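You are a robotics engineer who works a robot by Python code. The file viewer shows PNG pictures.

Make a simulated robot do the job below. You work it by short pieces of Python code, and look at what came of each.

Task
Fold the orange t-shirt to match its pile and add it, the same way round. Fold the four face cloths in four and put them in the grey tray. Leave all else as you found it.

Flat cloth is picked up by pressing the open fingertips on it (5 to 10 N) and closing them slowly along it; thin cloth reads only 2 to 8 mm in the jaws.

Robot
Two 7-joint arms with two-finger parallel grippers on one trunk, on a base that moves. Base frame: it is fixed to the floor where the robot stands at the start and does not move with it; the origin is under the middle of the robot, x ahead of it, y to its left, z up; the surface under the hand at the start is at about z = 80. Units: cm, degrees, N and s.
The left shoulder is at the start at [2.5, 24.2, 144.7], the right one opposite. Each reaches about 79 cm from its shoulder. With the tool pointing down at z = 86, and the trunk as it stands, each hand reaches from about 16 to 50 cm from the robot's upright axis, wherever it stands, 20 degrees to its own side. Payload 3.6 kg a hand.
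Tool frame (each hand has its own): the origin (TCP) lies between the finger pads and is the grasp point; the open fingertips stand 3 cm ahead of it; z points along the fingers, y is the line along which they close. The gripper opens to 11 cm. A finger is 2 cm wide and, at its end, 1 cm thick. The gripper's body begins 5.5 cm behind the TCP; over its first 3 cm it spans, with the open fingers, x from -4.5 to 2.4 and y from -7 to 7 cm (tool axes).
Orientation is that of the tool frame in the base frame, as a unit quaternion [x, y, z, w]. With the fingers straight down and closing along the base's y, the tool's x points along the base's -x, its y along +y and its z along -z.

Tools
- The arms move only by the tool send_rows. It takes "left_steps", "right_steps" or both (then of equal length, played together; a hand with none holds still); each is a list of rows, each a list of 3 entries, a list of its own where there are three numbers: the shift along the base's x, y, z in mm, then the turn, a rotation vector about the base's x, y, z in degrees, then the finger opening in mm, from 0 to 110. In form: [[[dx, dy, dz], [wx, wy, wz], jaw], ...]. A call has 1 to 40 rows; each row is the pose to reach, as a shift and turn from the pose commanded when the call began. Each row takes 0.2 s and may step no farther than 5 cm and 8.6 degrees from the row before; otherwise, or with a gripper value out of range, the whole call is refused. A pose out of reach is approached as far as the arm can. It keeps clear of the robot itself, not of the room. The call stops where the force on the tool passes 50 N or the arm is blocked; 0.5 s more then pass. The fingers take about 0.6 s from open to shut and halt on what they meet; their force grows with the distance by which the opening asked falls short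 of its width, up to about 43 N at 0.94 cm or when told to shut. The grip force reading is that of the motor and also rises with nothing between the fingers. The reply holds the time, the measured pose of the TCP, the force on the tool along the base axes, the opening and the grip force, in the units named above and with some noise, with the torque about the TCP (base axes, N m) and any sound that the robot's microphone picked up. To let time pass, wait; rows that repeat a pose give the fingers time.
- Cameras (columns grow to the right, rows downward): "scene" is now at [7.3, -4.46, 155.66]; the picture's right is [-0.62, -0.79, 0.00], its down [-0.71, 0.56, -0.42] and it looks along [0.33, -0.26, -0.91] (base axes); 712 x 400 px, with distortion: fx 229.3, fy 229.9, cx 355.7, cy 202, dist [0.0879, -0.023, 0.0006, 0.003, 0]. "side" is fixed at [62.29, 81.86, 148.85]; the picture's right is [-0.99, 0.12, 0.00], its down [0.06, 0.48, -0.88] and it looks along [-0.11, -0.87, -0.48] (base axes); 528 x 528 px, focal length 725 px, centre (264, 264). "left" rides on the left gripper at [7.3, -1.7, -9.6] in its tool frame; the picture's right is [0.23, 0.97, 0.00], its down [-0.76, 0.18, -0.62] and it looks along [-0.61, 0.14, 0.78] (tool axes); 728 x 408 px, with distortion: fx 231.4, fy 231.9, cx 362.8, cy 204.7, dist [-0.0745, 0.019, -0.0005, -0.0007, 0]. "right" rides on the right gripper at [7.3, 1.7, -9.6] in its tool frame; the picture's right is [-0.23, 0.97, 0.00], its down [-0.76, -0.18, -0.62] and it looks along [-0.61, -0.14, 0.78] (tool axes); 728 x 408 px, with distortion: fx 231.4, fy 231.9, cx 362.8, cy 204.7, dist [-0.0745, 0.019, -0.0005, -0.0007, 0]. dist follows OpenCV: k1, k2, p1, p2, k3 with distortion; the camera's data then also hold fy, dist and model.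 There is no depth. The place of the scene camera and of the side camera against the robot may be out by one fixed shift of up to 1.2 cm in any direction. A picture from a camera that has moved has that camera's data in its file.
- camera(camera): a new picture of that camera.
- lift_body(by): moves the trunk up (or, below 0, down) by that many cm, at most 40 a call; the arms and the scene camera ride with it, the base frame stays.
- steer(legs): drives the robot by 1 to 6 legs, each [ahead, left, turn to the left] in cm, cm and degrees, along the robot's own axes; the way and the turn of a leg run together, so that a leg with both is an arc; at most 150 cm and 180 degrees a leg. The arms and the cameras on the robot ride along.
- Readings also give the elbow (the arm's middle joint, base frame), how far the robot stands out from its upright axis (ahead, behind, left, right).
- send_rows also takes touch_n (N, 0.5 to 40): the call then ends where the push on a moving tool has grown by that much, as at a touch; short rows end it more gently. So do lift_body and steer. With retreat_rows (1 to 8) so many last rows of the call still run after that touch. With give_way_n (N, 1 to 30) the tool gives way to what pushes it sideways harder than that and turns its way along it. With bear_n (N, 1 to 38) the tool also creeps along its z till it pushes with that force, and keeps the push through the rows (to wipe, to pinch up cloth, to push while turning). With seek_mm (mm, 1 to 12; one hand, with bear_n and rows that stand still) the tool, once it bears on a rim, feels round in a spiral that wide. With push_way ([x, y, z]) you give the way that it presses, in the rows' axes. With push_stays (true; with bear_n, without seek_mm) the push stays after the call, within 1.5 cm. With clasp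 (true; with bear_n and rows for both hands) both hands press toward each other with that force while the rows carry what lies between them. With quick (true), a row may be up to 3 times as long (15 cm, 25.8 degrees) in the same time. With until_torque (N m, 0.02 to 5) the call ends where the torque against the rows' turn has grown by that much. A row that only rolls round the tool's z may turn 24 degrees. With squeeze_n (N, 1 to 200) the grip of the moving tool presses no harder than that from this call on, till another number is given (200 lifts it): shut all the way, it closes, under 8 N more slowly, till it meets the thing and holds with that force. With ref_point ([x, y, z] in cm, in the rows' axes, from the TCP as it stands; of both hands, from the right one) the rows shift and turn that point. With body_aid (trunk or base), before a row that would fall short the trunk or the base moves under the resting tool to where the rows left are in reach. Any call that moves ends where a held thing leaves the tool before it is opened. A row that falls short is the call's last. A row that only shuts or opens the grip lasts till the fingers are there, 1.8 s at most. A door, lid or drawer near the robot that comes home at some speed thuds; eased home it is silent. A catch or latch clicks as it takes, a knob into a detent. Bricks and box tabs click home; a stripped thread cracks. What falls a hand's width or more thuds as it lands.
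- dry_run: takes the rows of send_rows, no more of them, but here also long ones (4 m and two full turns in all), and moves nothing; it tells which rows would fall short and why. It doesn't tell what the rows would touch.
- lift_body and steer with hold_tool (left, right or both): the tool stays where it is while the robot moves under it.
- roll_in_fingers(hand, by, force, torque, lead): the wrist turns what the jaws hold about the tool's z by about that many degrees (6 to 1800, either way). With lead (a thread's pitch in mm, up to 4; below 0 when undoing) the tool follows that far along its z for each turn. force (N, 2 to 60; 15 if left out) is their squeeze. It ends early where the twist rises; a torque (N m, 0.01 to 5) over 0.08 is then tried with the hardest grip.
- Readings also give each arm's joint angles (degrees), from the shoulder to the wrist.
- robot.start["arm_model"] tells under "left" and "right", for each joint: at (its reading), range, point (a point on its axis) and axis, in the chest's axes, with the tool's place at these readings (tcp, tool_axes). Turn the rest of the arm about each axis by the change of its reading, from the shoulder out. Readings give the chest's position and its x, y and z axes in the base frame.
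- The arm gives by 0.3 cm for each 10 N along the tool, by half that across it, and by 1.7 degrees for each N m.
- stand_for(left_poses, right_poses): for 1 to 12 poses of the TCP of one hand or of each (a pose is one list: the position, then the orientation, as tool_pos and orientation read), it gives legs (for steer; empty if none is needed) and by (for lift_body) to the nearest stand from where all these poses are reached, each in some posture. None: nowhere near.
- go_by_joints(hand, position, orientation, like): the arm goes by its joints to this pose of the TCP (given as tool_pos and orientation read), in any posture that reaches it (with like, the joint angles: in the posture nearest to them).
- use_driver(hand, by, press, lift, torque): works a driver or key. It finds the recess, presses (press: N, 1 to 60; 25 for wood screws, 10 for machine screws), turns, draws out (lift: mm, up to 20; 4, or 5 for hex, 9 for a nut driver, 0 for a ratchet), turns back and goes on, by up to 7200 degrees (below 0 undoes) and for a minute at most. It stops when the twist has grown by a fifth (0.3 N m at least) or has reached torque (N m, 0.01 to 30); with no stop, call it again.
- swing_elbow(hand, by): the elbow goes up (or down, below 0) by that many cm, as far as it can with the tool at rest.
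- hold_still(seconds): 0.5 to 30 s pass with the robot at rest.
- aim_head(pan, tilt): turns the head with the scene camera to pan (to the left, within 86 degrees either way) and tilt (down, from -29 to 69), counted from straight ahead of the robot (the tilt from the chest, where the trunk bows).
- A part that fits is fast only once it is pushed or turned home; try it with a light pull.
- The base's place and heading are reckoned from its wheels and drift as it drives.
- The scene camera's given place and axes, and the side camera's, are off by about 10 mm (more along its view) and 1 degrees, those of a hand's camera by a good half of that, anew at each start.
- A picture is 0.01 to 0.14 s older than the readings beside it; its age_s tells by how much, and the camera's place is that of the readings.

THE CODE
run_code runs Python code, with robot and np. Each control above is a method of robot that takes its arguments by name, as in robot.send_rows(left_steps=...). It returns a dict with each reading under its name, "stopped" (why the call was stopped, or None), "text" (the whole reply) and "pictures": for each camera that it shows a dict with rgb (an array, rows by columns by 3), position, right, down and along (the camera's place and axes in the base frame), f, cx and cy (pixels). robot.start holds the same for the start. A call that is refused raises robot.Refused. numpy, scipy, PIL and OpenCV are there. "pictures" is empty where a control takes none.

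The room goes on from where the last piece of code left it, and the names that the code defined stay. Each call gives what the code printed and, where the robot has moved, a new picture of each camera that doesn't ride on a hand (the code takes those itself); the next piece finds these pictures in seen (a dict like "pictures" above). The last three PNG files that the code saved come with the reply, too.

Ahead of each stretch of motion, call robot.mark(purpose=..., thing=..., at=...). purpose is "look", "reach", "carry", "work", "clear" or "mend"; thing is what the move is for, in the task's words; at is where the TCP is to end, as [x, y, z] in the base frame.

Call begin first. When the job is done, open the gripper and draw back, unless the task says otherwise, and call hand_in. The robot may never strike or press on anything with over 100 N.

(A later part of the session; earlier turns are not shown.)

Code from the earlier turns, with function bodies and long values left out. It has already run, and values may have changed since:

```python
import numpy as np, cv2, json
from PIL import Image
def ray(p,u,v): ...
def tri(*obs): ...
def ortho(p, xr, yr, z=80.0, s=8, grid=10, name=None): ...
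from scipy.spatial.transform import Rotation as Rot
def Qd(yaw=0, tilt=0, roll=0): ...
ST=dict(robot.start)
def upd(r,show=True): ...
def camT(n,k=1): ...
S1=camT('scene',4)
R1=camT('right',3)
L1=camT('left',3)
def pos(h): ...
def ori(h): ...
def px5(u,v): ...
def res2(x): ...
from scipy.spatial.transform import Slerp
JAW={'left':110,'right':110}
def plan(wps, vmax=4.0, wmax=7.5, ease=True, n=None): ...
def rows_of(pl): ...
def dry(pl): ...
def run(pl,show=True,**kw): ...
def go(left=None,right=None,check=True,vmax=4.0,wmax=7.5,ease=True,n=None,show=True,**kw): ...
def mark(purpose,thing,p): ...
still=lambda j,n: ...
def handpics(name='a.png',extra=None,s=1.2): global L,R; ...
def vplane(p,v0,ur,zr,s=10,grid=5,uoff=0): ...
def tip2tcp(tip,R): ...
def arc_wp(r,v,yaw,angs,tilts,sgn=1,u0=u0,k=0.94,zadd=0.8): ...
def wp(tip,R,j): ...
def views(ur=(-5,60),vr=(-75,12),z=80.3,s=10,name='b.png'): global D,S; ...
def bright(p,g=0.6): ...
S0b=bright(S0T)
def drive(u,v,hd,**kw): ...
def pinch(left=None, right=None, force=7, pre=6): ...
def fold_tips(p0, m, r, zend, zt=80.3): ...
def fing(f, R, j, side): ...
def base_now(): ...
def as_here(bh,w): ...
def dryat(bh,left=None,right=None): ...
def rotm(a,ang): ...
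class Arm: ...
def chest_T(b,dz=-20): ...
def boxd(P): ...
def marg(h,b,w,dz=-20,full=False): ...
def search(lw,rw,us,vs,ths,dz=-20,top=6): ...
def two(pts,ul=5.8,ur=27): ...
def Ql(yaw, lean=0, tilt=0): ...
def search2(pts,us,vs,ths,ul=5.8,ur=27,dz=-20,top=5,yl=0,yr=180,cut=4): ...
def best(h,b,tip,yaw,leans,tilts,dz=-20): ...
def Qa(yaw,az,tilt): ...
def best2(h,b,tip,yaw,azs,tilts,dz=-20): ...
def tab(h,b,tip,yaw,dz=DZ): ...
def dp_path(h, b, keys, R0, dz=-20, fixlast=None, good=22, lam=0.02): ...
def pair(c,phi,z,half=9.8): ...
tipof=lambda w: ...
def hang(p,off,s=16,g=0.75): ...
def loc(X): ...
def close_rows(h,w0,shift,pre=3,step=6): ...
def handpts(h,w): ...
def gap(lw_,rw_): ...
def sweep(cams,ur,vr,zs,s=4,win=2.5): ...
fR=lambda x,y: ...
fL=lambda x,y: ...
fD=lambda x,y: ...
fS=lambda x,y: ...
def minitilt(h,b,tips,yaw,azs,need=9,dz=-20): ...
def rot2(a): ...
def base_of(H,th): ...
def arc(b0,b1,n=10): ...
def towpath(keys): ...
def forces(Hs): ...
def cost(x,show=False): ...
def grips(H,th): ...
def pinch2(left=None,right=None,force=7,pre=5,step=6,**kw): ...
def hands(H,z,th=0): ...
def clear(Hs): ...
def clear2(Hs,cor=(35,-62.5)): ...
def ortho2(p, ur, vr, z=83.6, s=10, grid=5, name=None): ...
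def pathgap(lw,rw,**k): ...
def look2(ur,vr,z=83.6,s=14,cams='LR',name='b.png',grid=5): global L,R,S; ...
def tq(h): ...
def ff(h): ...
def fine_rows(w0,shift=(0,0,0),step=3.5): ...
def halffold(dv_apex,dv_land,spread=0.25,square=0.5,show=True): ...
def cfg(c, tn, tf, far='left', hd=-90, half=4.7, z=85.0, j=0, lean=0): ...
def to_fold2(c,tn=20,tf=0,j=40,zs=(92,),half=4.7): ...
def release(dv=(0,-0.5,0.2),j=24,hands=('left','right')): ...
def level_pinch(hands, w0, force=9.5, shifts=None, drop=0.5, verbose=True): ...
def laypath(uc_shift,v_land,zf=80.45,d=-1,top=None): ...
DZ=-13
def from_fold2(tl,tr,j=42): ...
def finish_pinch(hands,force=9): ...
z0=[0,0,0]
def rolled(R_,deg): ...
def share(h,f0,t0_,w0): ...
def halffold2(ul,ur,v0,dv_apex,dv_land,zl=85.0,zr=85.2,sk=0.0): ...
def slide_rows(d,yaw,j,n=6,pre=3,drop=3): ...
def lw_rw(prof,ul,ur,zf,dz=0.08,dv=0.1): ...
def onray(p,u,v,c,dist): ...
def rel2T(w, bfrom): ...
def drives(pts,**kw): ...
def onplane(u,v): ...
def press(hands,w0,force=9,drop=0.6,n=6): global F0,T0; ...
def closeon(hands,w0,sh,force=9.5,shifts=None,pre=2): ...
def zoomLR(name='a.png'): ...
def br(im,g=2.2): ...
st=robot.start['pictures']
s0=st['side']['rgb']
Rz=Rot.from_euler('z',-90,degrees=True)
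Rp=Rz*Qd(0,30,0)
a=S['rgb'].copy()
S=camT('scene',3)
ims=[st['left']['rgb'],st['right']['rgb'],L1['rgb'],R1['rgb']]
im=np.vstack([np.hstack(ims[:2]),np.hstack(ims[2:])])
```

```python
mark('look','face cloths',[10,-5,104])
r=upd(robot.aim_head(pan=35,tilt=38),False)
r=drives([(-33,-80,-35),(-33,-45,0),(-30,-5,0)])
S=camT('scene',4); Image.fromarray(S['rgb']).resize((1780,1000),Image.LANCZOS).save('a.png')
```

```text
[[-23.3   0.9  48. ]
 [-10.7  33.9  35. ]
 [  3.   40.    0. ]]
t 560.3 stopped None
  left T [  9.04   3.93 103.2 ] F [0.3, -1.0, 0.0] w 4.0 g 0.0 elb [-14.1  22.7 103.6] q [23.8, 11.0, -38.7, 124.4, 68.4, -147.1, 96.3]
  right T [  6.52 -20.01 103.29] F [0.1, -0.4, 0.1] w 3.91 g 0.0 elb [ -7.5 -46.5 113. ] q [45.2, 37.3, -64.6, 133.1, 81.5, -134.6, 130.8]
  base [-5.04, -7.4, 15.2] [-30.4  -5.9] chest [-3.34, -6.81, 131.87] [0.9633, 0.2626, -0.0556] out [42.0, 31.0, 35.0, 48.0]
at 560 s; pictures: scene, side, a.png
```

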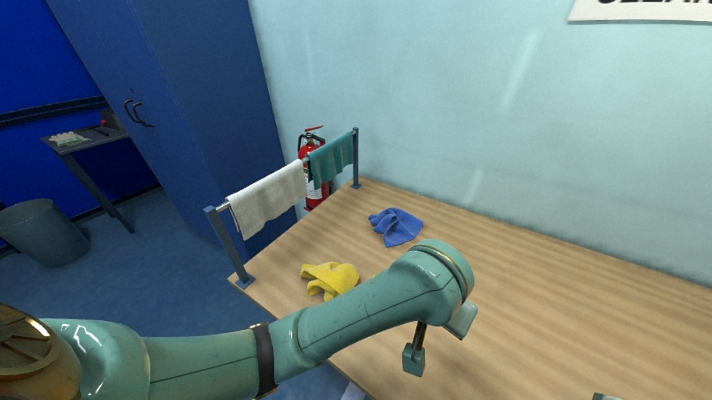

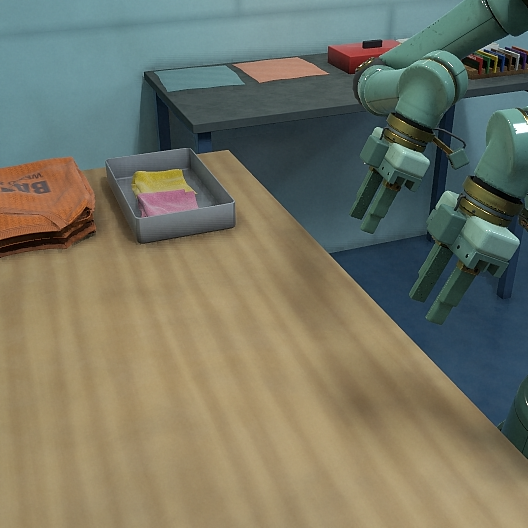

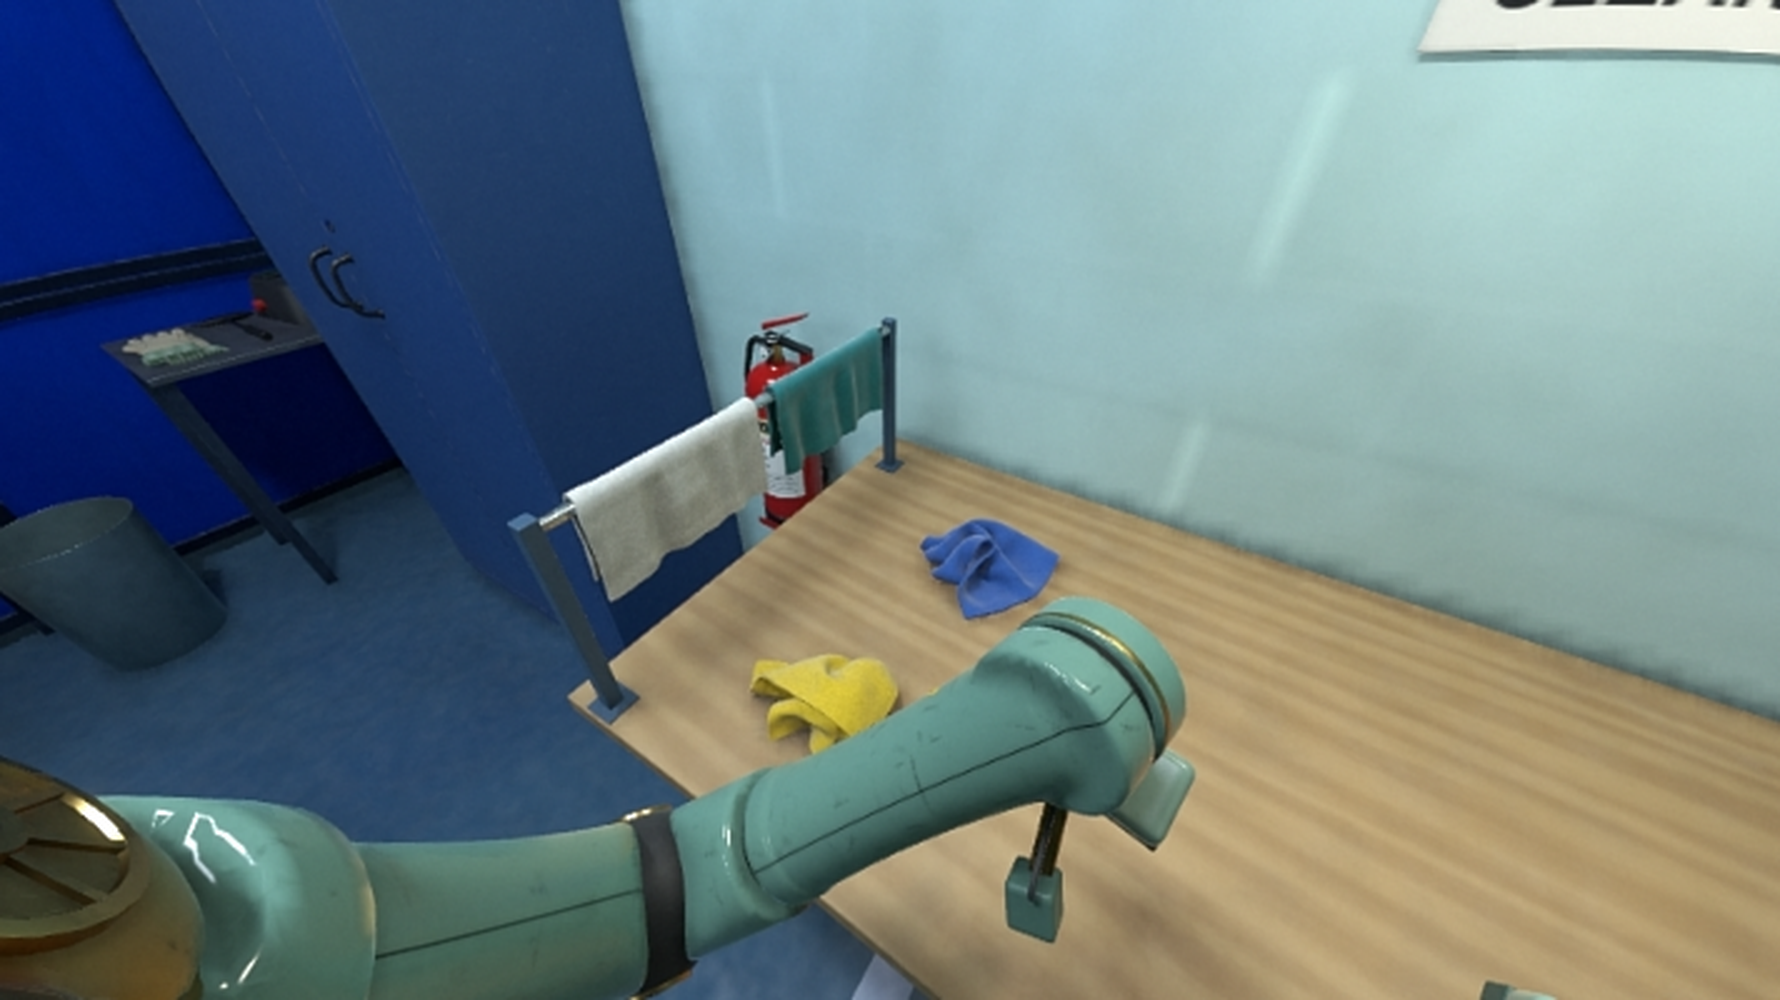

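```python
Sa=S
def onz(p,u,v,z):
    w=ray(p,u,v); return p['position']+w*((z-p['position'][2])/w[2])
def onv(p,u,v,vv):
    w=ray(p,u,v); return p['position']+w*((vv-p['position'][1])/w[1])
k=2.5
f1=onz(S,612/k,703/k,80.3); f2=onz(S,889/k,463/k,80.3); print('feet',f1,f2)
print('table corners',onz(S,570/k,697/k,80),onz(S,897/k,438/k,80))
vv=0.5*(f1[1]+f2[1])
for n_,px in(('post1 top',(523,523)),('post2 top',(889,320)),('bar',(555,518)),('bar mid',(764,399)),('white top near',(568,495)),('white top far',(752,399)),('teal top near',(775,386)),('teal top far',(880,328))):
    print(n_,np.round(onv(S,px[0]/k,px[1]/k,vv),1))
for n_,px,dv in(('white front bottom near',(611,600),-1),('white back bottom near',(597,582),1),('white front bottom far',(765,487),-1),('teal front bottom near',(788,473),-1),('teal back bottom near',(773,450),1),('teal front bottom far',(882,408),-1)):
    print(n_,np.round(onv(S,px[0]/k,px[1]/k,vv+dv),1))
Image.fromarray(S['rgb'][110:320,190:440]).resize((1500,1260),Image.LANCZOS).save('a.png')
ortho(S,(-5,80),(-15,65),z=81,s=12,grid=10,name='b.png');
```

```text
feet [-2.0219341  55.15574743 80.3       ] [62.5394877  57.56948001 80.3       ]
table corners [-4.36095648 60.53420544 80.        ] [71.84167852 61.95475056 80.        ]
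post1 top [ -1.6  56.4 108.9]
post2 top [ 60.6  56.4 110.4]
bar [  1.2  56.4 107.7]
bar mid [ 30.9  56.4 108.6]
white top near [  3.2  56.4 109.4]
white top far [ 28.9  56.4 109.5]
teal top near [ 33.3  56.4 109.6]
teal top far [ 58.   56.4 109.9]
white front bottom near [ 2.6 55.4 94.9]
white back bottom near [ 2.7 57.4 96.6]
white front bottom far [27.8 55.4 96.1]
teal front bottom near [32.6 55.4 95.8]
teal back bottom near [32.1 57.4 99.4]
teal front bottom far [57.1 55.4 95.9]
at 560 s; pictures: a.png, b.png
```

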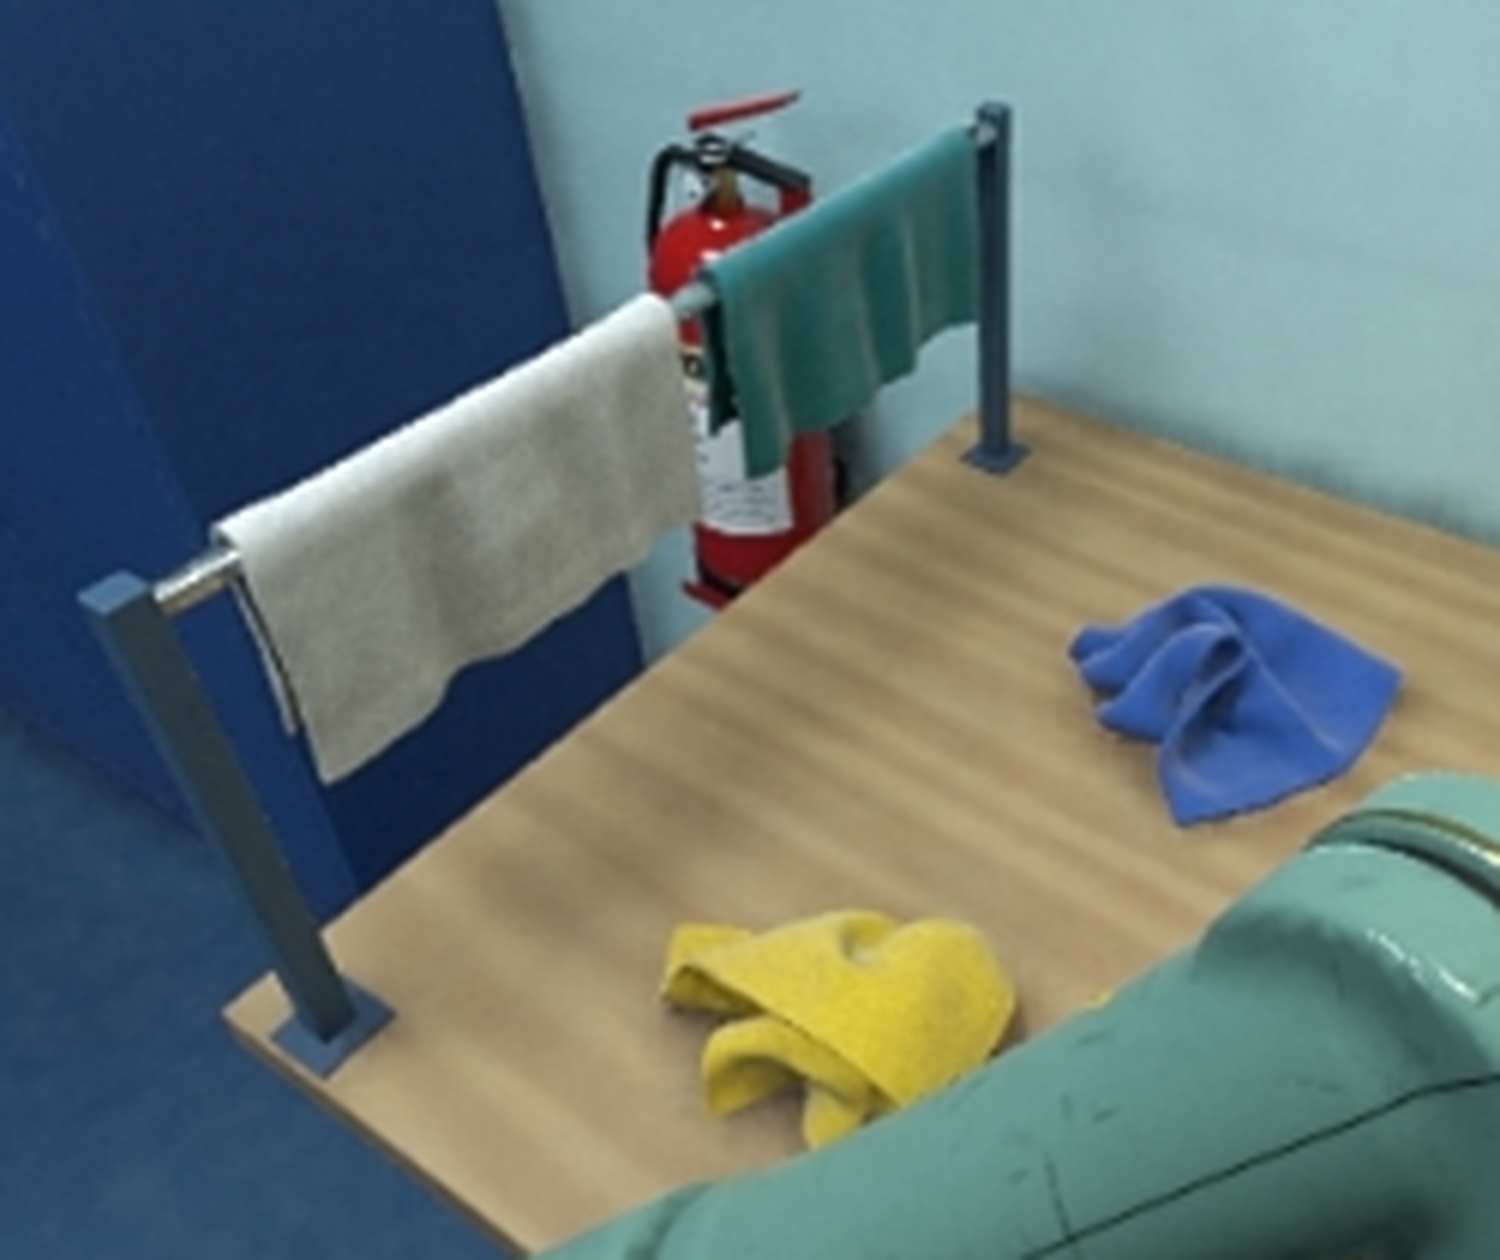

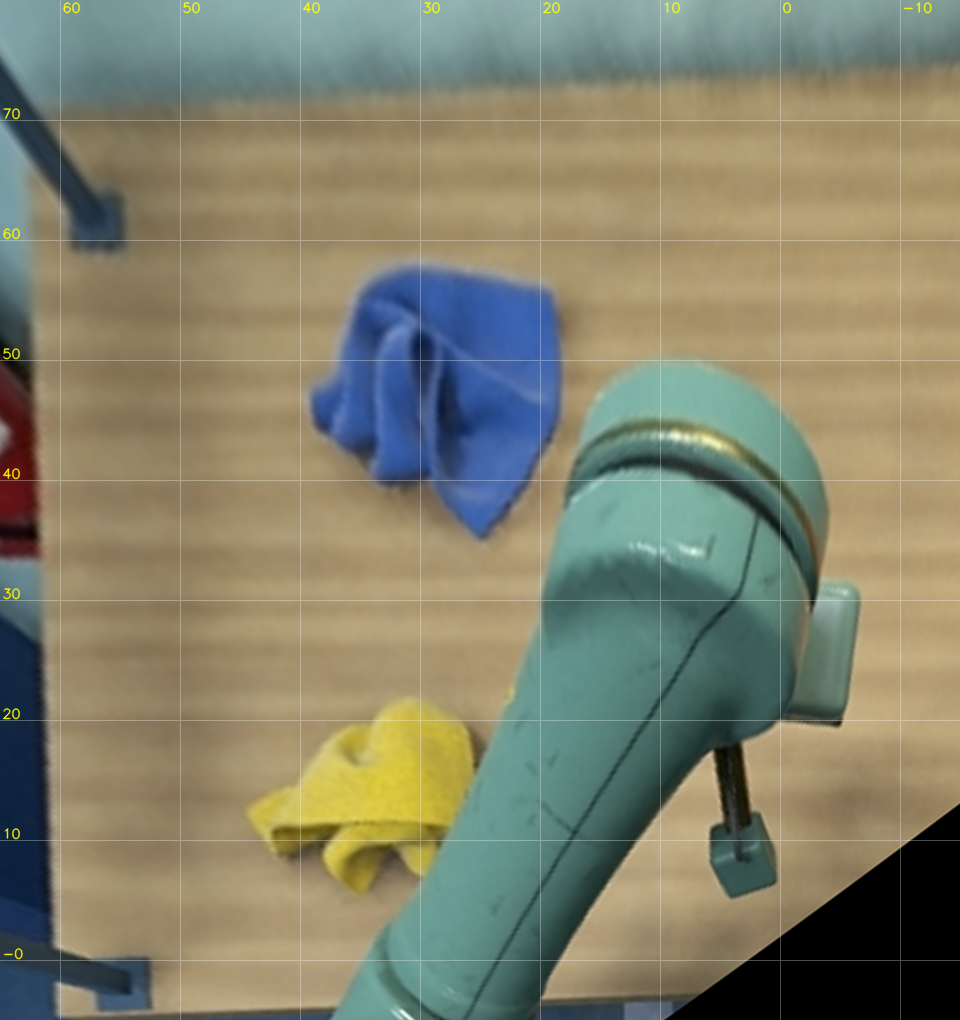

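```python
res=[]
for dz in(-13,-5,3,10):
  for bv,hd in((56,0),(50,0),(62,0),(46,15),(56,15),(40,25)):
    b=(-24.5,bv,hd)
    for tn,tf in((0,0),(-12,0),(0,12),(-12,12),(12,12)):
        m=[]
        for z in(108,125):
            m+= [marg('right',b,wp([5.5,56.4,z],Qd(0,tn,0),0),dz),marg('left',b,wp([26.5,56.4,z],Qd(0,tf,180),0),dz)]
        res.append((round(min(m)),dz,bv,hd,tn,tf,[round(x) for x in m]))
res.sort(reverse=True)
for dz in(-13,-5,3,10): print([x for x in res if x[1]==dz][:4])
```

```text
[(19, -13, 46, 15, 12, 12, [21, 29, 19, 26]), (17, -13, 56, 0, 12, 12, [18, 34, 17, 31]), (17, -13, 50, 0, 12, 12, [19, 44, 17, 31]), (17, -13, 40, 25, 12, 12, [18, 22, 17, 19])]
[(26, -5, 56, 0, 0, 12, [30, 32, 26, 32]), (26, -5, 46, 15, 0, 12, [30, 27, 26, 27]), (25, -5, 50, 0, 0, 12, [25, 42, 25, 43]), (25, -5, 50, 0, 0, 0, [25, 33, 25, 30])]
[(28, 3, 56, 0, 0, 12, [35, 28, 29, 32]), (28, 3, 56, 0, -12, 12, [35, 28, 29, 32]), (25, 3, 50, 0, 0, 12, [25, 37, 25, 42]), (24, 3, 50, 0, -12, 12, [24, 37, 25, 42])]
[(24, 10, 50, 0, 12, 12, [25, 26, 24, 42]), (24, 10, 50, 0, 0, 12, [24, 26, 25, 42]), (22, 10, 50, 0, -12, 12, [22, 26, 25, 42]), (17, 10, 56, 0, 12, 12, [26, 17, 23, 32])]
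at 560 s; pictures: none, as the robot has not moved
```

```python
for px in((545,622),(470,575),(405,468),(742,555)): print(px,np.round(onz(S,px[0]/2.5,px[1]/2.5,0),1))
BW=(-24.5,47,0)
lpre=wp([26,56.4,118],Qd(0,12,180),46); rpre=wp([5.8,56.4,118],Qd(0,12,0),46)
print(marg('left',BW,lpre,DZ,True),marg('right',BW,rpre,DZ,True))
l1=rel2T(lpre,BW); r1=rel2T(rpre,BW); print(np.round(l1[0],1),np.round(r1[0],1))
print(ST['left_joint angles'],ST['right_joint angles'])
print(np.round(ori('left').as_rotvec(degrees=True)),np.round((l1[1]*ori('left').inv()).as_rotvec(degrees=True)))
```

```text
(545, 622) [ 22.2 163.4   0. ]
(470, 575) [ 19.7 204.1   0. ]
(405, 468) [ 36.8 291.8   0. ]
(742, 555) [ 79.4 135.3   0. ]
(np.float64(40.750308952285764), array([  95.,   25.,  -77.,   95.,  123., -123.,  -69.]), array([  9.3,  81.8, 132.8]), np.float64(44.8)) (np.float64(17.29999379339474), array([121.,  -6., -95., 107., 132., -95., 139.]), array([  7.3,  28.7, 145.5]), np.float64(40.6))
[ 19.3   4.2 120.9] [ -0.9   3.9 120.9]
[23.8, 11.0, -38.7, 124.4, 68.4, -147.1, 96.3] [45.2, 37.3, -64.6, 133.1, 81.5, -134.6, 130.8]
[  8. 155.  -2.] [  55.   -3. -165.]
at 560 s; pictures: none, as the robot has not moved
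```

```python
mark('reach','white face cloth',[26,56.4,112])
r=upd(robot.lift_body(by=9),False); DZ=-4
lpre=wp([26,56.4,117],Qd(0,10,180),46); rpre=wp([5.8,56.4,117],Qd(0,2,0),46); BW=(-24.5,52,0)
l1=rel2T(lpre,BW); r1=rel2T(rpre,BW)
lmid=(0.5*(pos('left')+l1[0])+[1,6,2],Rot.from_euler('z',-88,degrees=True)*Qd(0,0,0),44)
rmid=(0.5*(pos('right')+r1[0])+[-2,-5,2],Slerp([0,1],Rot.concatenate([ori('right'),r1[1]]))(0.5),44)
print(pathgap([lmid,l1],[rmid,r1]))
r=go(left=[lmid,l1],right=[rmid,r1])
```

```text
3.6
t 567.7 stopped None
  left T [ 19.45  -0.87 120.02] F [-1.3, 0.3, 1.5] w 4.6 g 0.3 elb [  0.5  21.3 128.8] q [65.4, 9.1, -56.5, 84.4, 102.9, -138.6, -69.3]
  right T [ -0.31  -1.11 120.03] F [-0.1, -0.1, 0.3] w 4.53 g 0.1 elb [  2.9 -29.2 133.4] q [76.5, 4.7, -80.6, 110.1, 123.1, -129.3, 149.1]
  base [-5.04, -7.42, 15.2] [-30.4  -5.9] chest [-4.47, -7.19, 140.91] [0.9646, 0.2629, -0.0217] out [58.0, 31.0, 34.0, 30.0]
   {"left joints allow a turn about the tool's z of": [110.0, -250.0], "right joints allow a turn about the tool's z of": [90.0, -340.0]}
at 568 s; pictures: scene, side
```

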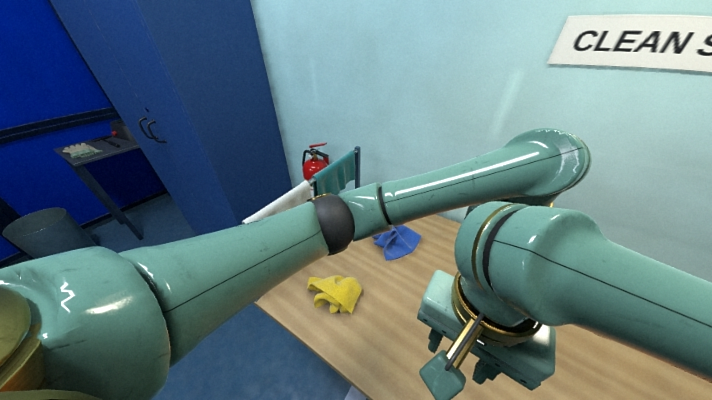

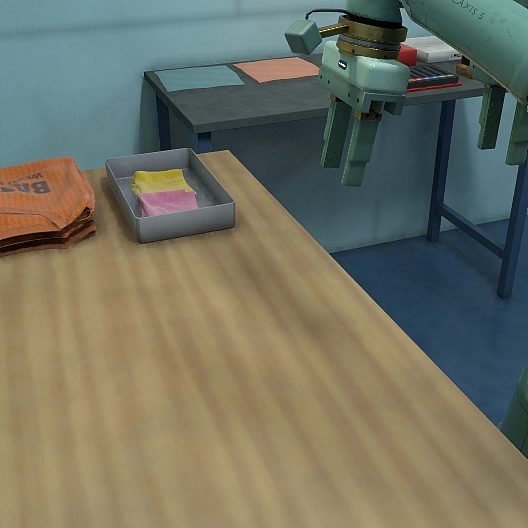

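```python
r=drives([(-25,52,0)])
r=upd(robot.aim_head(pan=0,tilt=52),False)
L=camT('left',3);R=camT('right',3);S=camT('scene',3)
Image.fromarray(np.vstack([L['rgb'],R['rgb']])).resize((1456,1632),Image.LANCZOS).save('a.png')
```

```text
[[ 5.8 57.9 -0.8]]
t 572.1 stopped None
  left T [ 25.18  55.32 120.03] F [-1.4, 0.4, 1.4] w 4.6 g 0.0 elb [  6.5  77.7 128.8] q [65.4, 9.1, -56.5, 84.4, 102.9, -138.6, -69.3]
  right T [  5.38  55.33 120.04] F [0.2, -0.2, 0.3] w 4.53 g 0.1 elb [  8.3  27.2 133.4] q [76.5, 4.7, -80.6, 110.2, 123.0, -129.2, 149.1]
  base [-13.79, 49.27, 14.6] [-24.8  51.2] chest [-13.12, 49.25, 140.92] [0.968, 0.2501, -0.0216] out [58.0, 31.0, 34.0, 30.0]
at 574 s; pictures: scene, side, a.png
```

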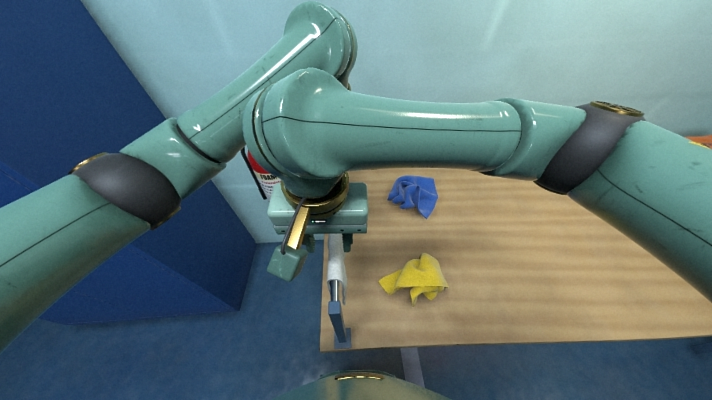

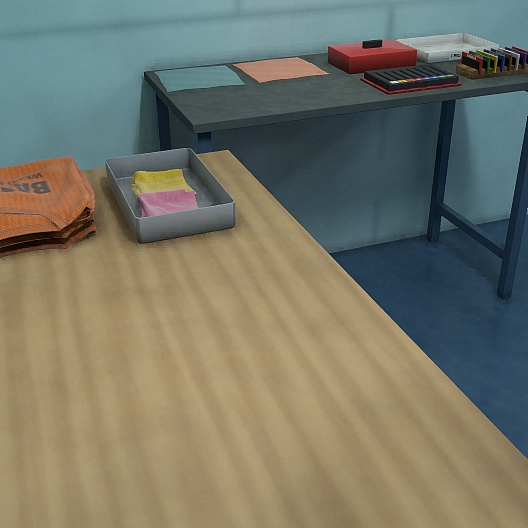

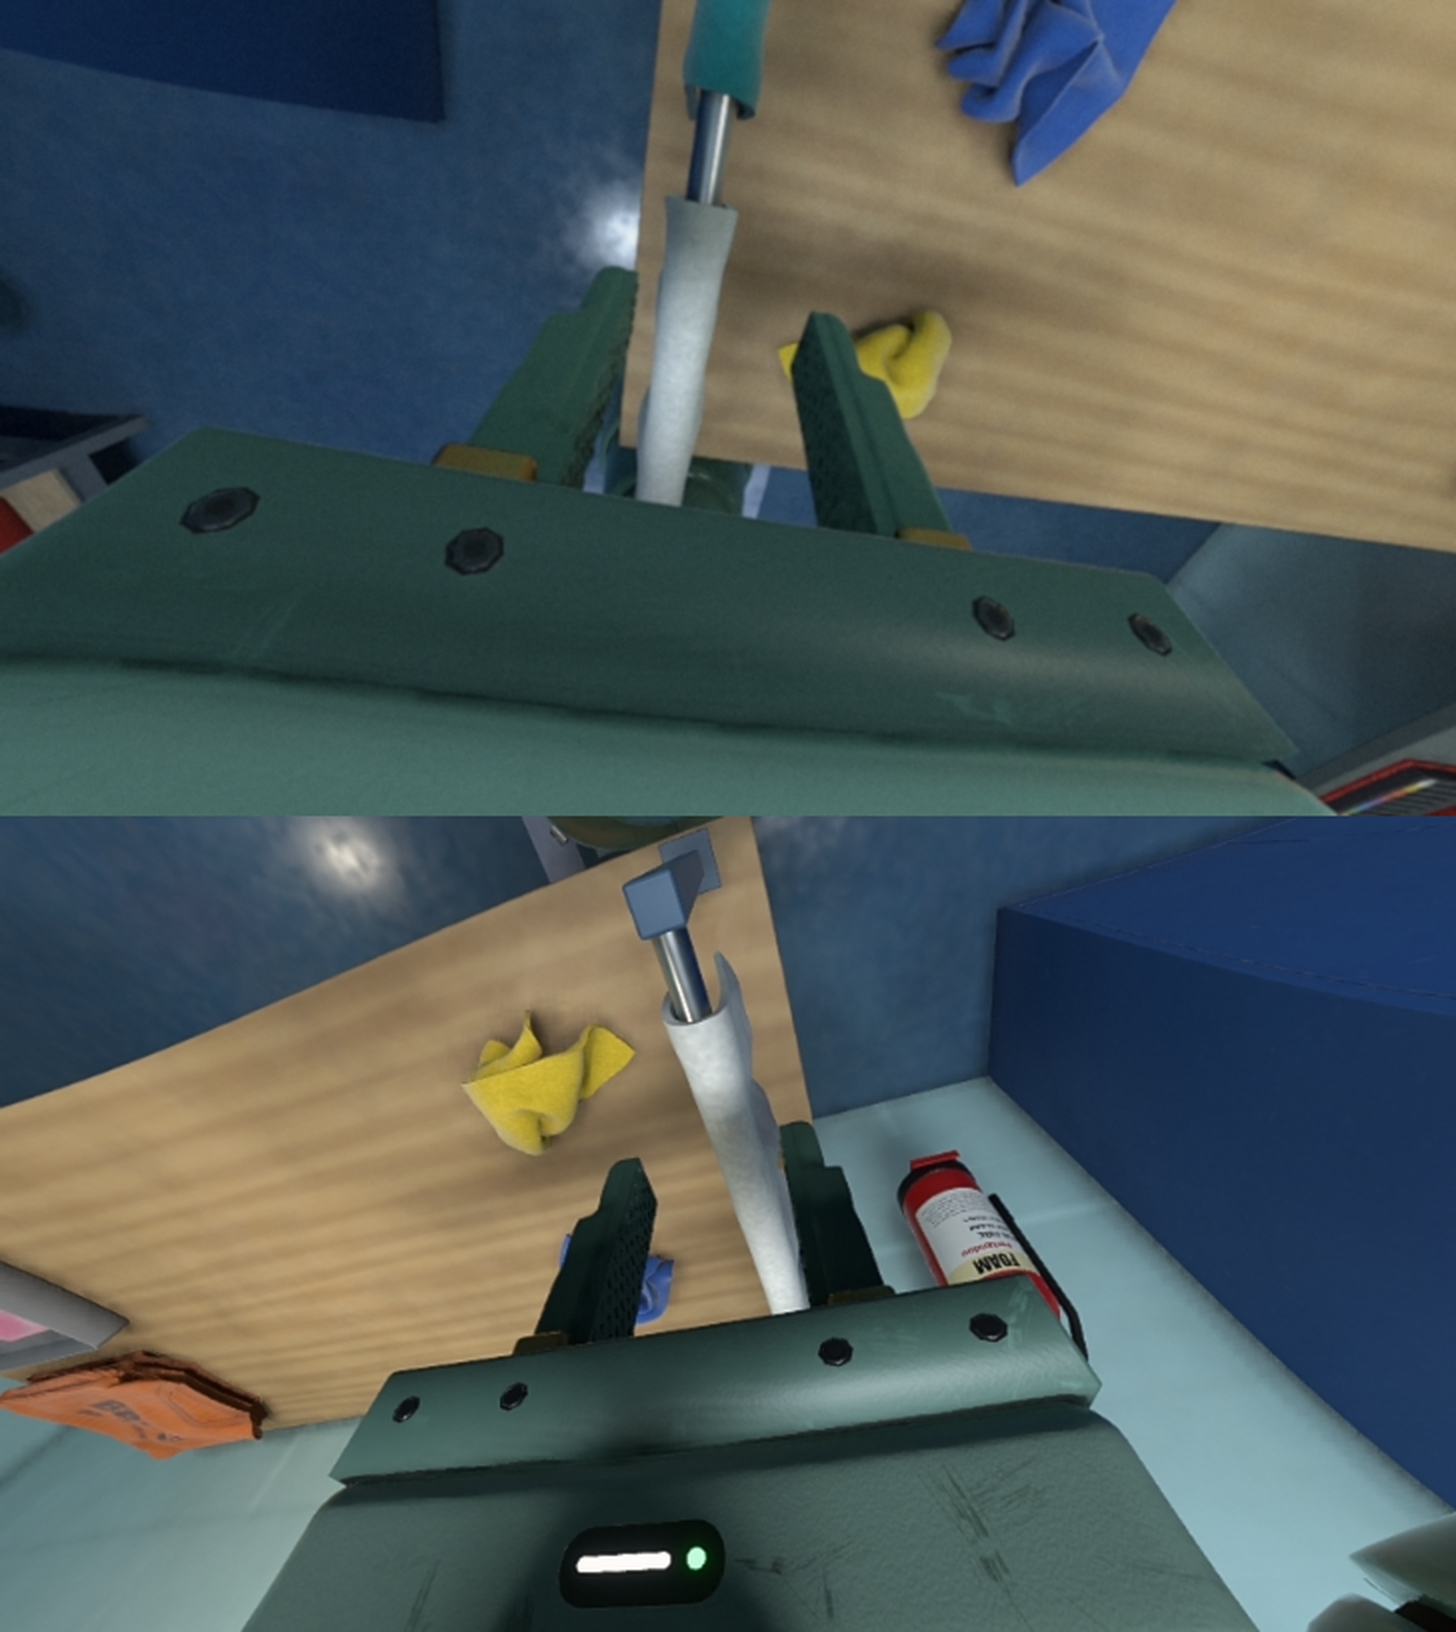

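```python
print('post top',tri((R,655/2,(897-816)/2),(Sa,523/2.5,523/2.5)),tri((R,655/2,(897-816)/2),(S,334.5,308)))
print('yellow corner',tri((L,779/2,348/2),(R,634/2,(1052-816)/2)))
for z in(108.5,109.5,110.5):
    print(z,'white near',np.round(onz(R,695/2,(1021-816)/2,z),2),'white far',np.round(onz(L,702/2,205/2,z),2),'teal near',np.round(onz(L,720/2,90/2,z),2),'mid R',np.round(onz(R,788/2,(1305-816)/2,z),2),'mid L',np.round(onz(L,660/2,497/2,z),2))
    print('   bar R',np.round(onz(R,662/2,(960-816)/2,z-1.2),2),np.round(onz(R,694/2,(950-816)/2,z-1.2),2),'bar L',np.round(onz(L,693/2,150/2,z-1.2),2),np.round(onz(L,727/2,152/2,z-1.2),2), 'cloth w',np.round(onz(L,662/2,240/2,z-1.2),2),np.round(onz(L,731/2,248/2,z-1.2),2))
Lp,Rp_=L,R
```

```text
post top (array([ -1.82807408,  54.97568251, 109.87703803]), [0.12653026040087506, 0.12653026040087273]) (array([ -1.66974804,  54.75607056, 107.92455737]), [0.09154507400899405, 0.09154507400900158])
yellow corner (array([12.56684401, 44.46716933, 80.96030478]), [0.087184649445564, 0.08718464944555887])
108.5 white near [  3.27  54.99 108.5 ] white far [ 27.67  56.24 108.5 ] teal near [ 31.9   56.43 108.5 ] mid R [ 23.77  56.13 108.5 ] mid L [ 11.91  55.42 108.5 ]
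   bar R [  0.74  54.16 107.3 ] [  0.7   55.62 107.3 ] bar L [ 29.63  57.05 107.3 ] [ 29.88  55.63 107.3 ] cloth w [ 25.69  57.7  107.3 ] [ 26.04  54.53 107.3 ]
109.5 white near [  2.99  55.11 109.5 ] white far [ 27.76  56.25 109.5 ] teal near [ 31.78  56.44 109.5 ] mid R [ 22.53  56.2  109.5 ] mid L [ 12.75  55.47 109.5 ]
   bar R [  0.59  54.31 108.3 ] [  0.55  55.71 108.3 ] bar L [ 29.62  57.03 108.3 ] [ 29.87  55.67 108.3 ] cloth w [ 25.86  57.64 108.3 ] [ 26.2   54.62 108.3 ]
110.5 white near [  2.71  55.23 110.5 ] white far [ 27.84  56.27 110.5 ] teal near [ 31.67  56.44 110.5 ] mid R [ 21.29  56.26 110.5 ] mid L [ 13.59  55.52 110.5 ]
   bar R [  0.43  54.46 109.3 ] [  0.39  55.79 109.3 ] bar L [ 29.62  57.   109.3 ] [ 29.85  55.71 109.3 ] cloth w [ 26.04  57.59 109.3 ] [ 26.35  54.71 109.3 ]
at 574 s; pictures: none, as the robot has not moved
```

```python
RlW=Qd(2.6,8,180); RrW=Qd(2.6,0,0)
r=go(left=[wp([25.8,56.15,110.8],RlW,50)],right=[wp([4.9,55.2,110.8],RrW,50)],show=False)
L=camT('left',3);R=camT('right',3)
Image.fromarray(np.hstack([L['rgb'][0:300,200:520],R['rgb'][0:300,200:520]])).resize((1920,900),Image.LANCZOS).save('a.png')
print(pos('left'),pos('right'))
```

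```text
[ 25.38973241  56.0838575  113.77      ] [  4.89700189  55.2438004  113.75      ]
at 575 s; pictures: scene, side, a.png
```

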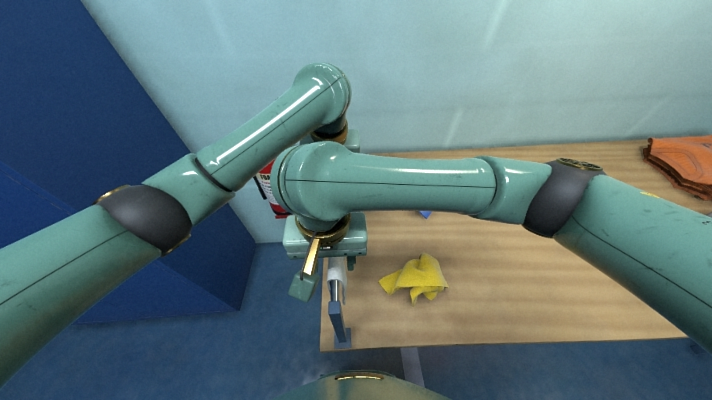

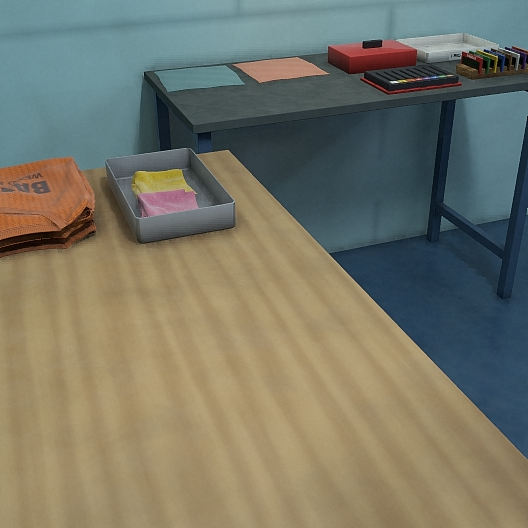

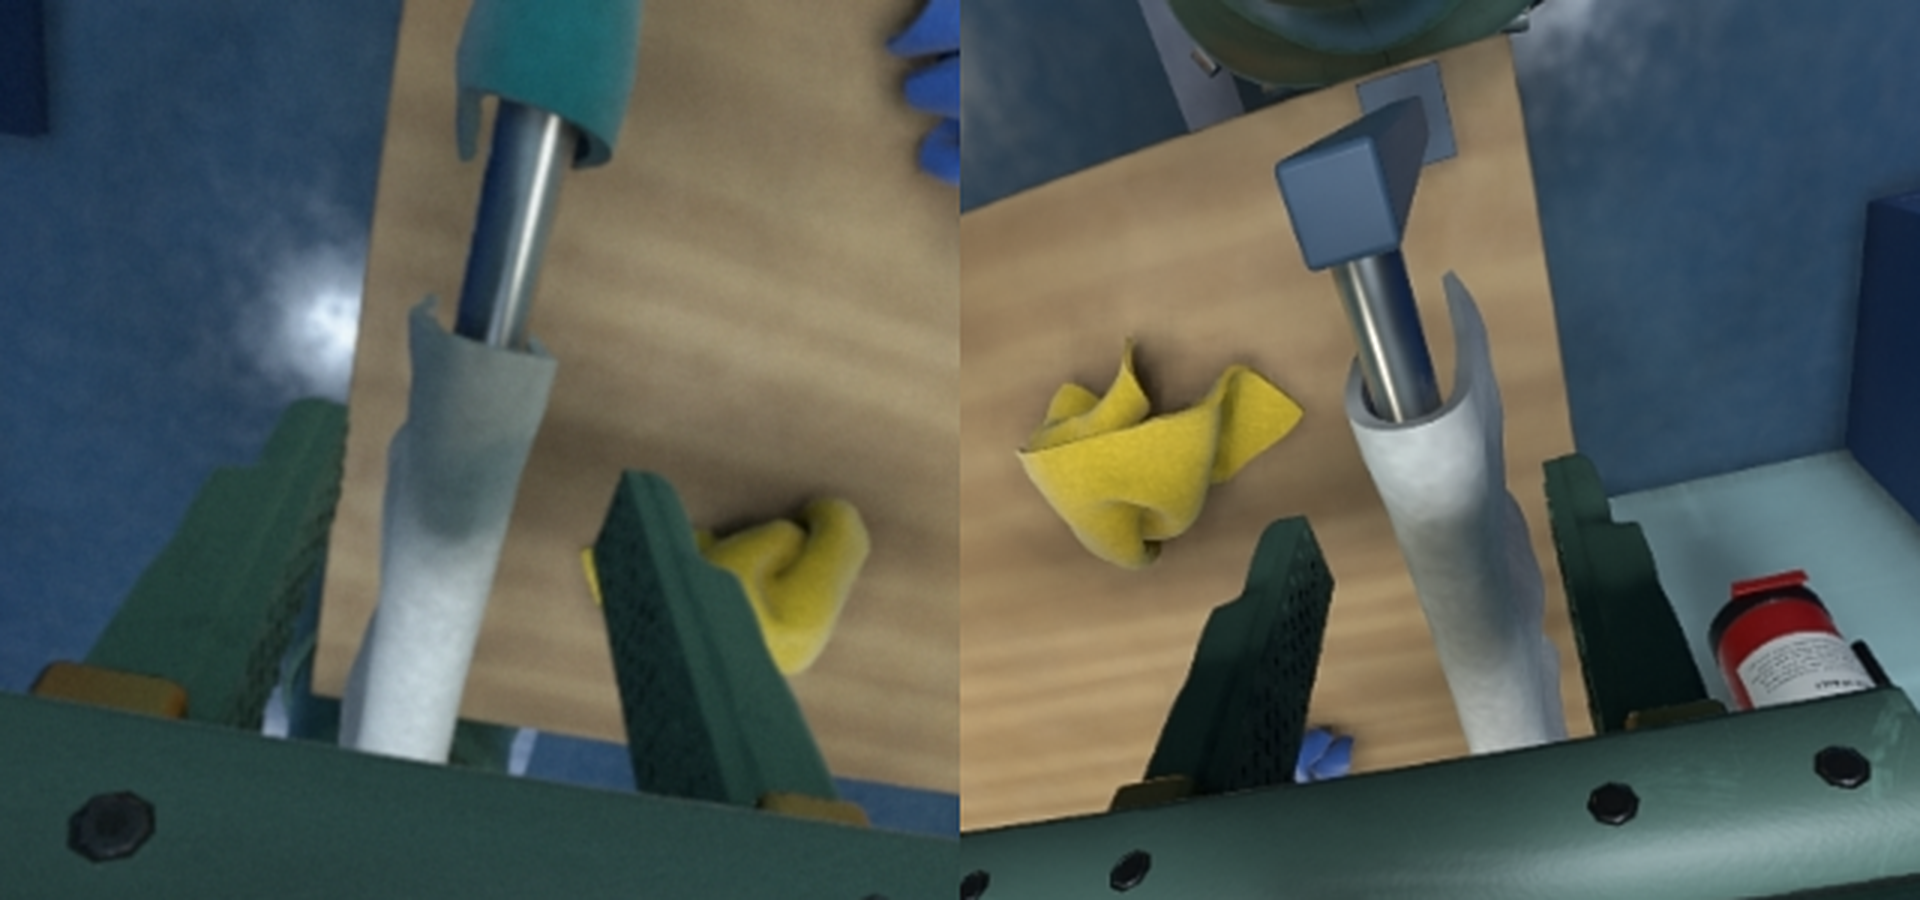

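```python
def lp(x,y): return (L,200+x/3,y/3)
def rp(x,y): return (R,200+(x-960)/3,y/3)
print('post corners',tri((Rp_,623/2,(885-816)/2),rp(1277,166)),tri((Rp_,641/2,(940-816)/2),rp(1312,270)),tri((Rp_,686/2,(923-816)/2),rp(1398,245)))
print('white near top',tri((Rp_,690/2,(1024-816)/2),rp(1397,430)))
for z in(107.5,108.0,108.5):
    print(z,'bar R',np.round(onz(*rp(1350,320),z),2),np.round(onz(*rp(1416,310),z),2),'bar L',np.round(onz(*lp(472,230),z),2),np.round(onz(*lp(548,240),z),2))
    print('   prev   ',np.round(onz(Rp_,662/2,(960-816)/2,z),2),np.round(onz(Rp_,694/2,(950-816)/2,z),2),'bar L',np.round(onz(Lp,693/2,150/2,z),2),np.round(onz(Lp,727/2,152/2,z),2))
print('white far',np.round(onz(*lp(490,346),109.4),2))
```

```text
post corners (array([ -2.30837091,  53.99796205, 110.02476333]), [0.03141060535389708, 0.03141060535389526]) (array([ -0.42860558,  53.91475534, 109.31098156]), [0.03189539354023798, 0.03189539354023502]) (array([ -0.72429915,  55.84323294, 110.63277044]), [0.021769952983912752, 0.021769952983927417])
white near top (array([  2.97015924,  54.88499511, 109.79012775]), [0.023854766324511605, 0.023854766324508253])
107.5 bar R [  1.1   54.08 107.5 ] [  1.18  55.6  107.5 ] bar L [ 29.62  57.13 107.5 ] [ 29.86  55.61 107.5 ]
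   prev    [  0.71  54.19 107.5 ] [  0.67  55.64 107.5 ] bar L [ 29.63  57.05 107.5 ] [ 29.88  55.64 107.5 ]
108.0 bar R [  0.98  54.17 108.  ] [  1.06  55.65 108.  ] bar L [ 29.63  57.14 108.  ] [ 29.87  55.67 108.  ]
   prev    [  0.64  54.26 108.  ] [  0.59  55.68 108.  ] bar L [ 29.62  57.04 108.  ] [ 29.87  55.66 108.  ]
108.5 bar R [  0.86  54.26 108.5 ] [  0.94  55.69 108.5 ] bar L [ 29.64  57.15 108.5 ] [ 29.87  55.73 108.5 ]
   prev    [  0.56  54.34 108.5 ] [  0.52  55.72 108.5 ] bar L [ 29.62  57.02 108.5 ] [ 29.86  55.68 108.5 ]
white far [ 27.85  56.33 109.4 ]
at 575 s; pictures: none, as the robot has not moved
```

```python
r=go(left=[wp([25.8,56.2,107.9],RlW,44)],right=[wp([4.9,55.17,107.9],RrW,44)],show=False,vmax=1.5,touch_n=6)
print(r.get('stopped'),pos('left'),pos('right'),ff('left'),ff('right'))
mark('work','white face cloth',[25.4,56.2,111])
rows=[[[0,0,0],z0,30.0],[[0,0,0],z0,0.0],[[0,0,0],z0,0.0]]
r=upd(robot.send_rows(left_steps=rows,right_steps=rows,squeeze_n=7)); JAW['left']=JAW['right']=0
L=camT('left',2);R=camT('right',2)
Image.fromarray(np.hstack([L['rgb'][0:300,200:520],R['rgb'][0:300,200:520]])).resize((1600,750),Image.LANCZOS).save('a.png')
```

```text
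None [ 25.31525618  56.19589897 110.83      ] [  4.88456739  55.19537124 110.9       ] [-0.04973798 -0.19371663 -0.2       ] [ 0.07198933 -0.1217273   0.        ]
t 578.8 stopped None
  left T [ 25.39  56.27 110.87] F [-0.9, 0.3, 1.0] w 2.09 g 6.3 elb [  4.1  77.4 124.1] q [55.6, 8.4, -55.9, 78.2, 86.1, -125.8, -81.2]
  right T [  4.91  55.09 110.96] F [0.1, -1.1, 1.2] w 2.28 g 4.6 elb [  5.   26.6 125.4] q [60.7, 5.8, -82.2, 106.2, 107.2, -127.8, 138.1]
  base [-13.79, 49.26, 14.6] [-24.8  51.1] chest [-13.16, 49.26, 140.98] [0.968, 0.2501, -0.0212] out [59.0, 31.0, 34.0, 31.0]
   {'left_mean force': [-0.14, 0.06, 0.11], 'right_mean force': [0.19, -0.49, 0.15], "left joints allow a turn about the tool's z of": [90.0, -260.0], "right joints allow a turn about the tool's z of": [40.0, -320.0]}
at 579 s; pictures: scene, side, a.png
```

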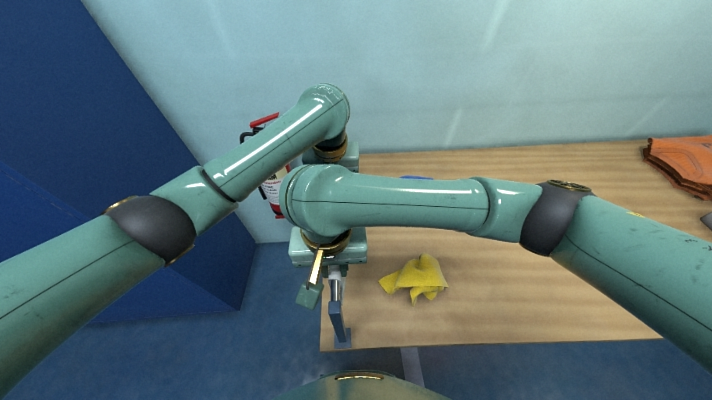

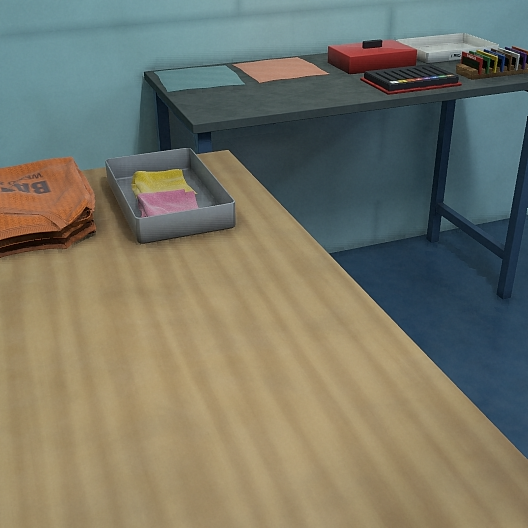

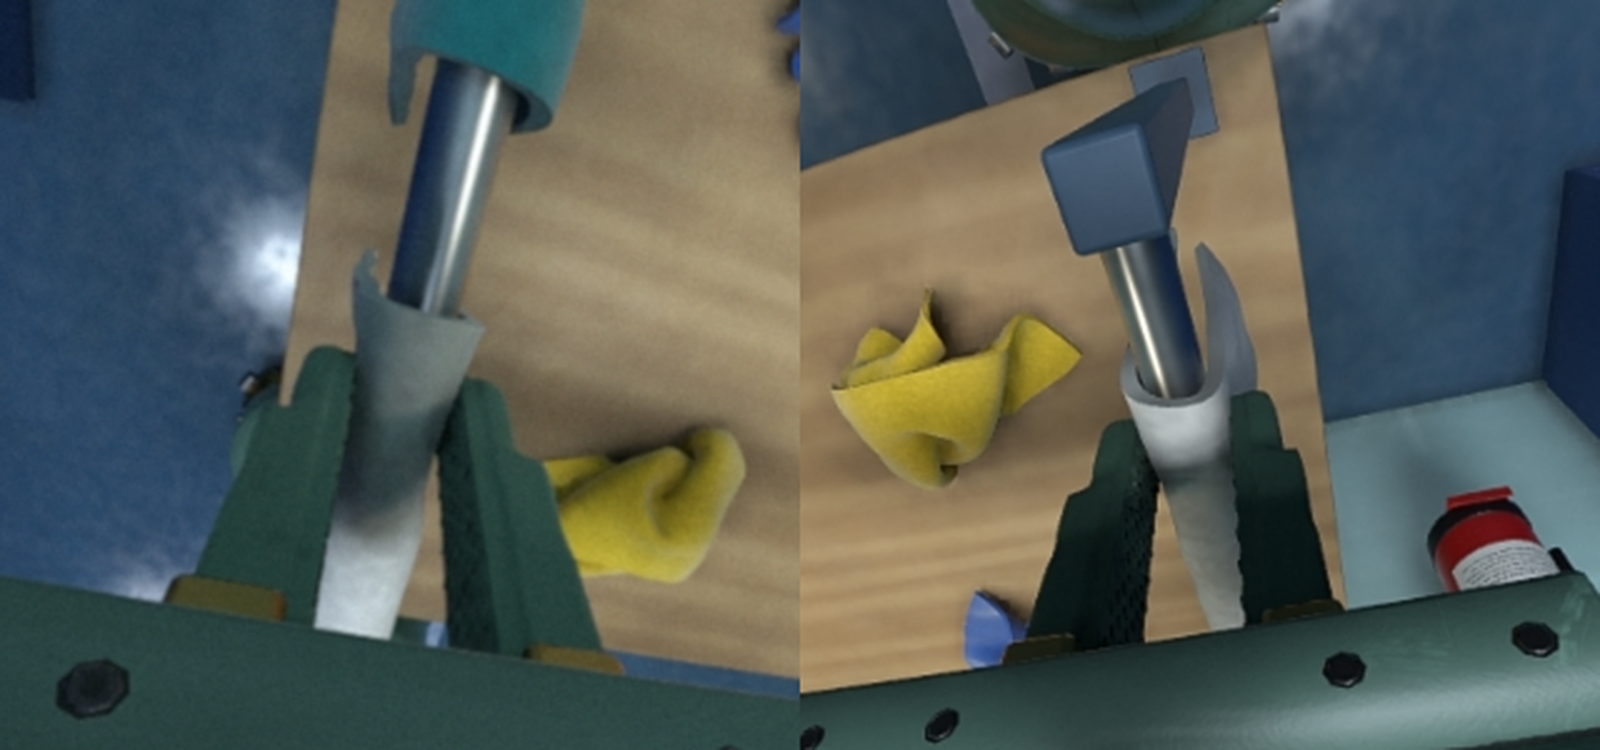

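```python
rows=[[[0,0,1.4*(i+1)],z0,0.0] for i in range(16)]
r=upd(robot.send_rows(left_steps=rows,right_steps=rows,squeeze_n=7))
L=camT('left',2);R=camT('right',2)
Image.fromarray(np.hstack([L['rgb'][0:300,200:520],R['rgb'][0:300,200:520]])).resize((1600,750),Image.LANCZOS).save('a.png')
```

```text
t 582.7 stopped None
  left T [ 25.33  56.17 113.1 ] F [-0.2, -0.2, -0.3] w 0.55 g 9.0 elb [  4.7  77.6 125.2] q [57.9, 8.8, -56.0, 79.9, 90.8, -129.7, -77.3]
  right T [  4.92  55.12 113.23] F [0.3, -0.1, -0.4] w 1.22 g 4.7 elb [  6.1  26.6 127.4] q [64.7, 5.8, -82.2, 108.0, 111.3, -127.8, 140.5]
  base [-13.79, 49.26, 14.6] [-24.8  51.1] chest [-13.12, 49.28, 140.98] [0.968, 0.2501, -0.0215] out [59.0, 31.0, 34.0, 31.0]
   {"left joints allow a turn about the tool's z of": [90.0, -250.0], "right joints allow a turn about the tool's z of": [40.0, -330.0]}
at 583 s; pictures: scene, side, a.png
```

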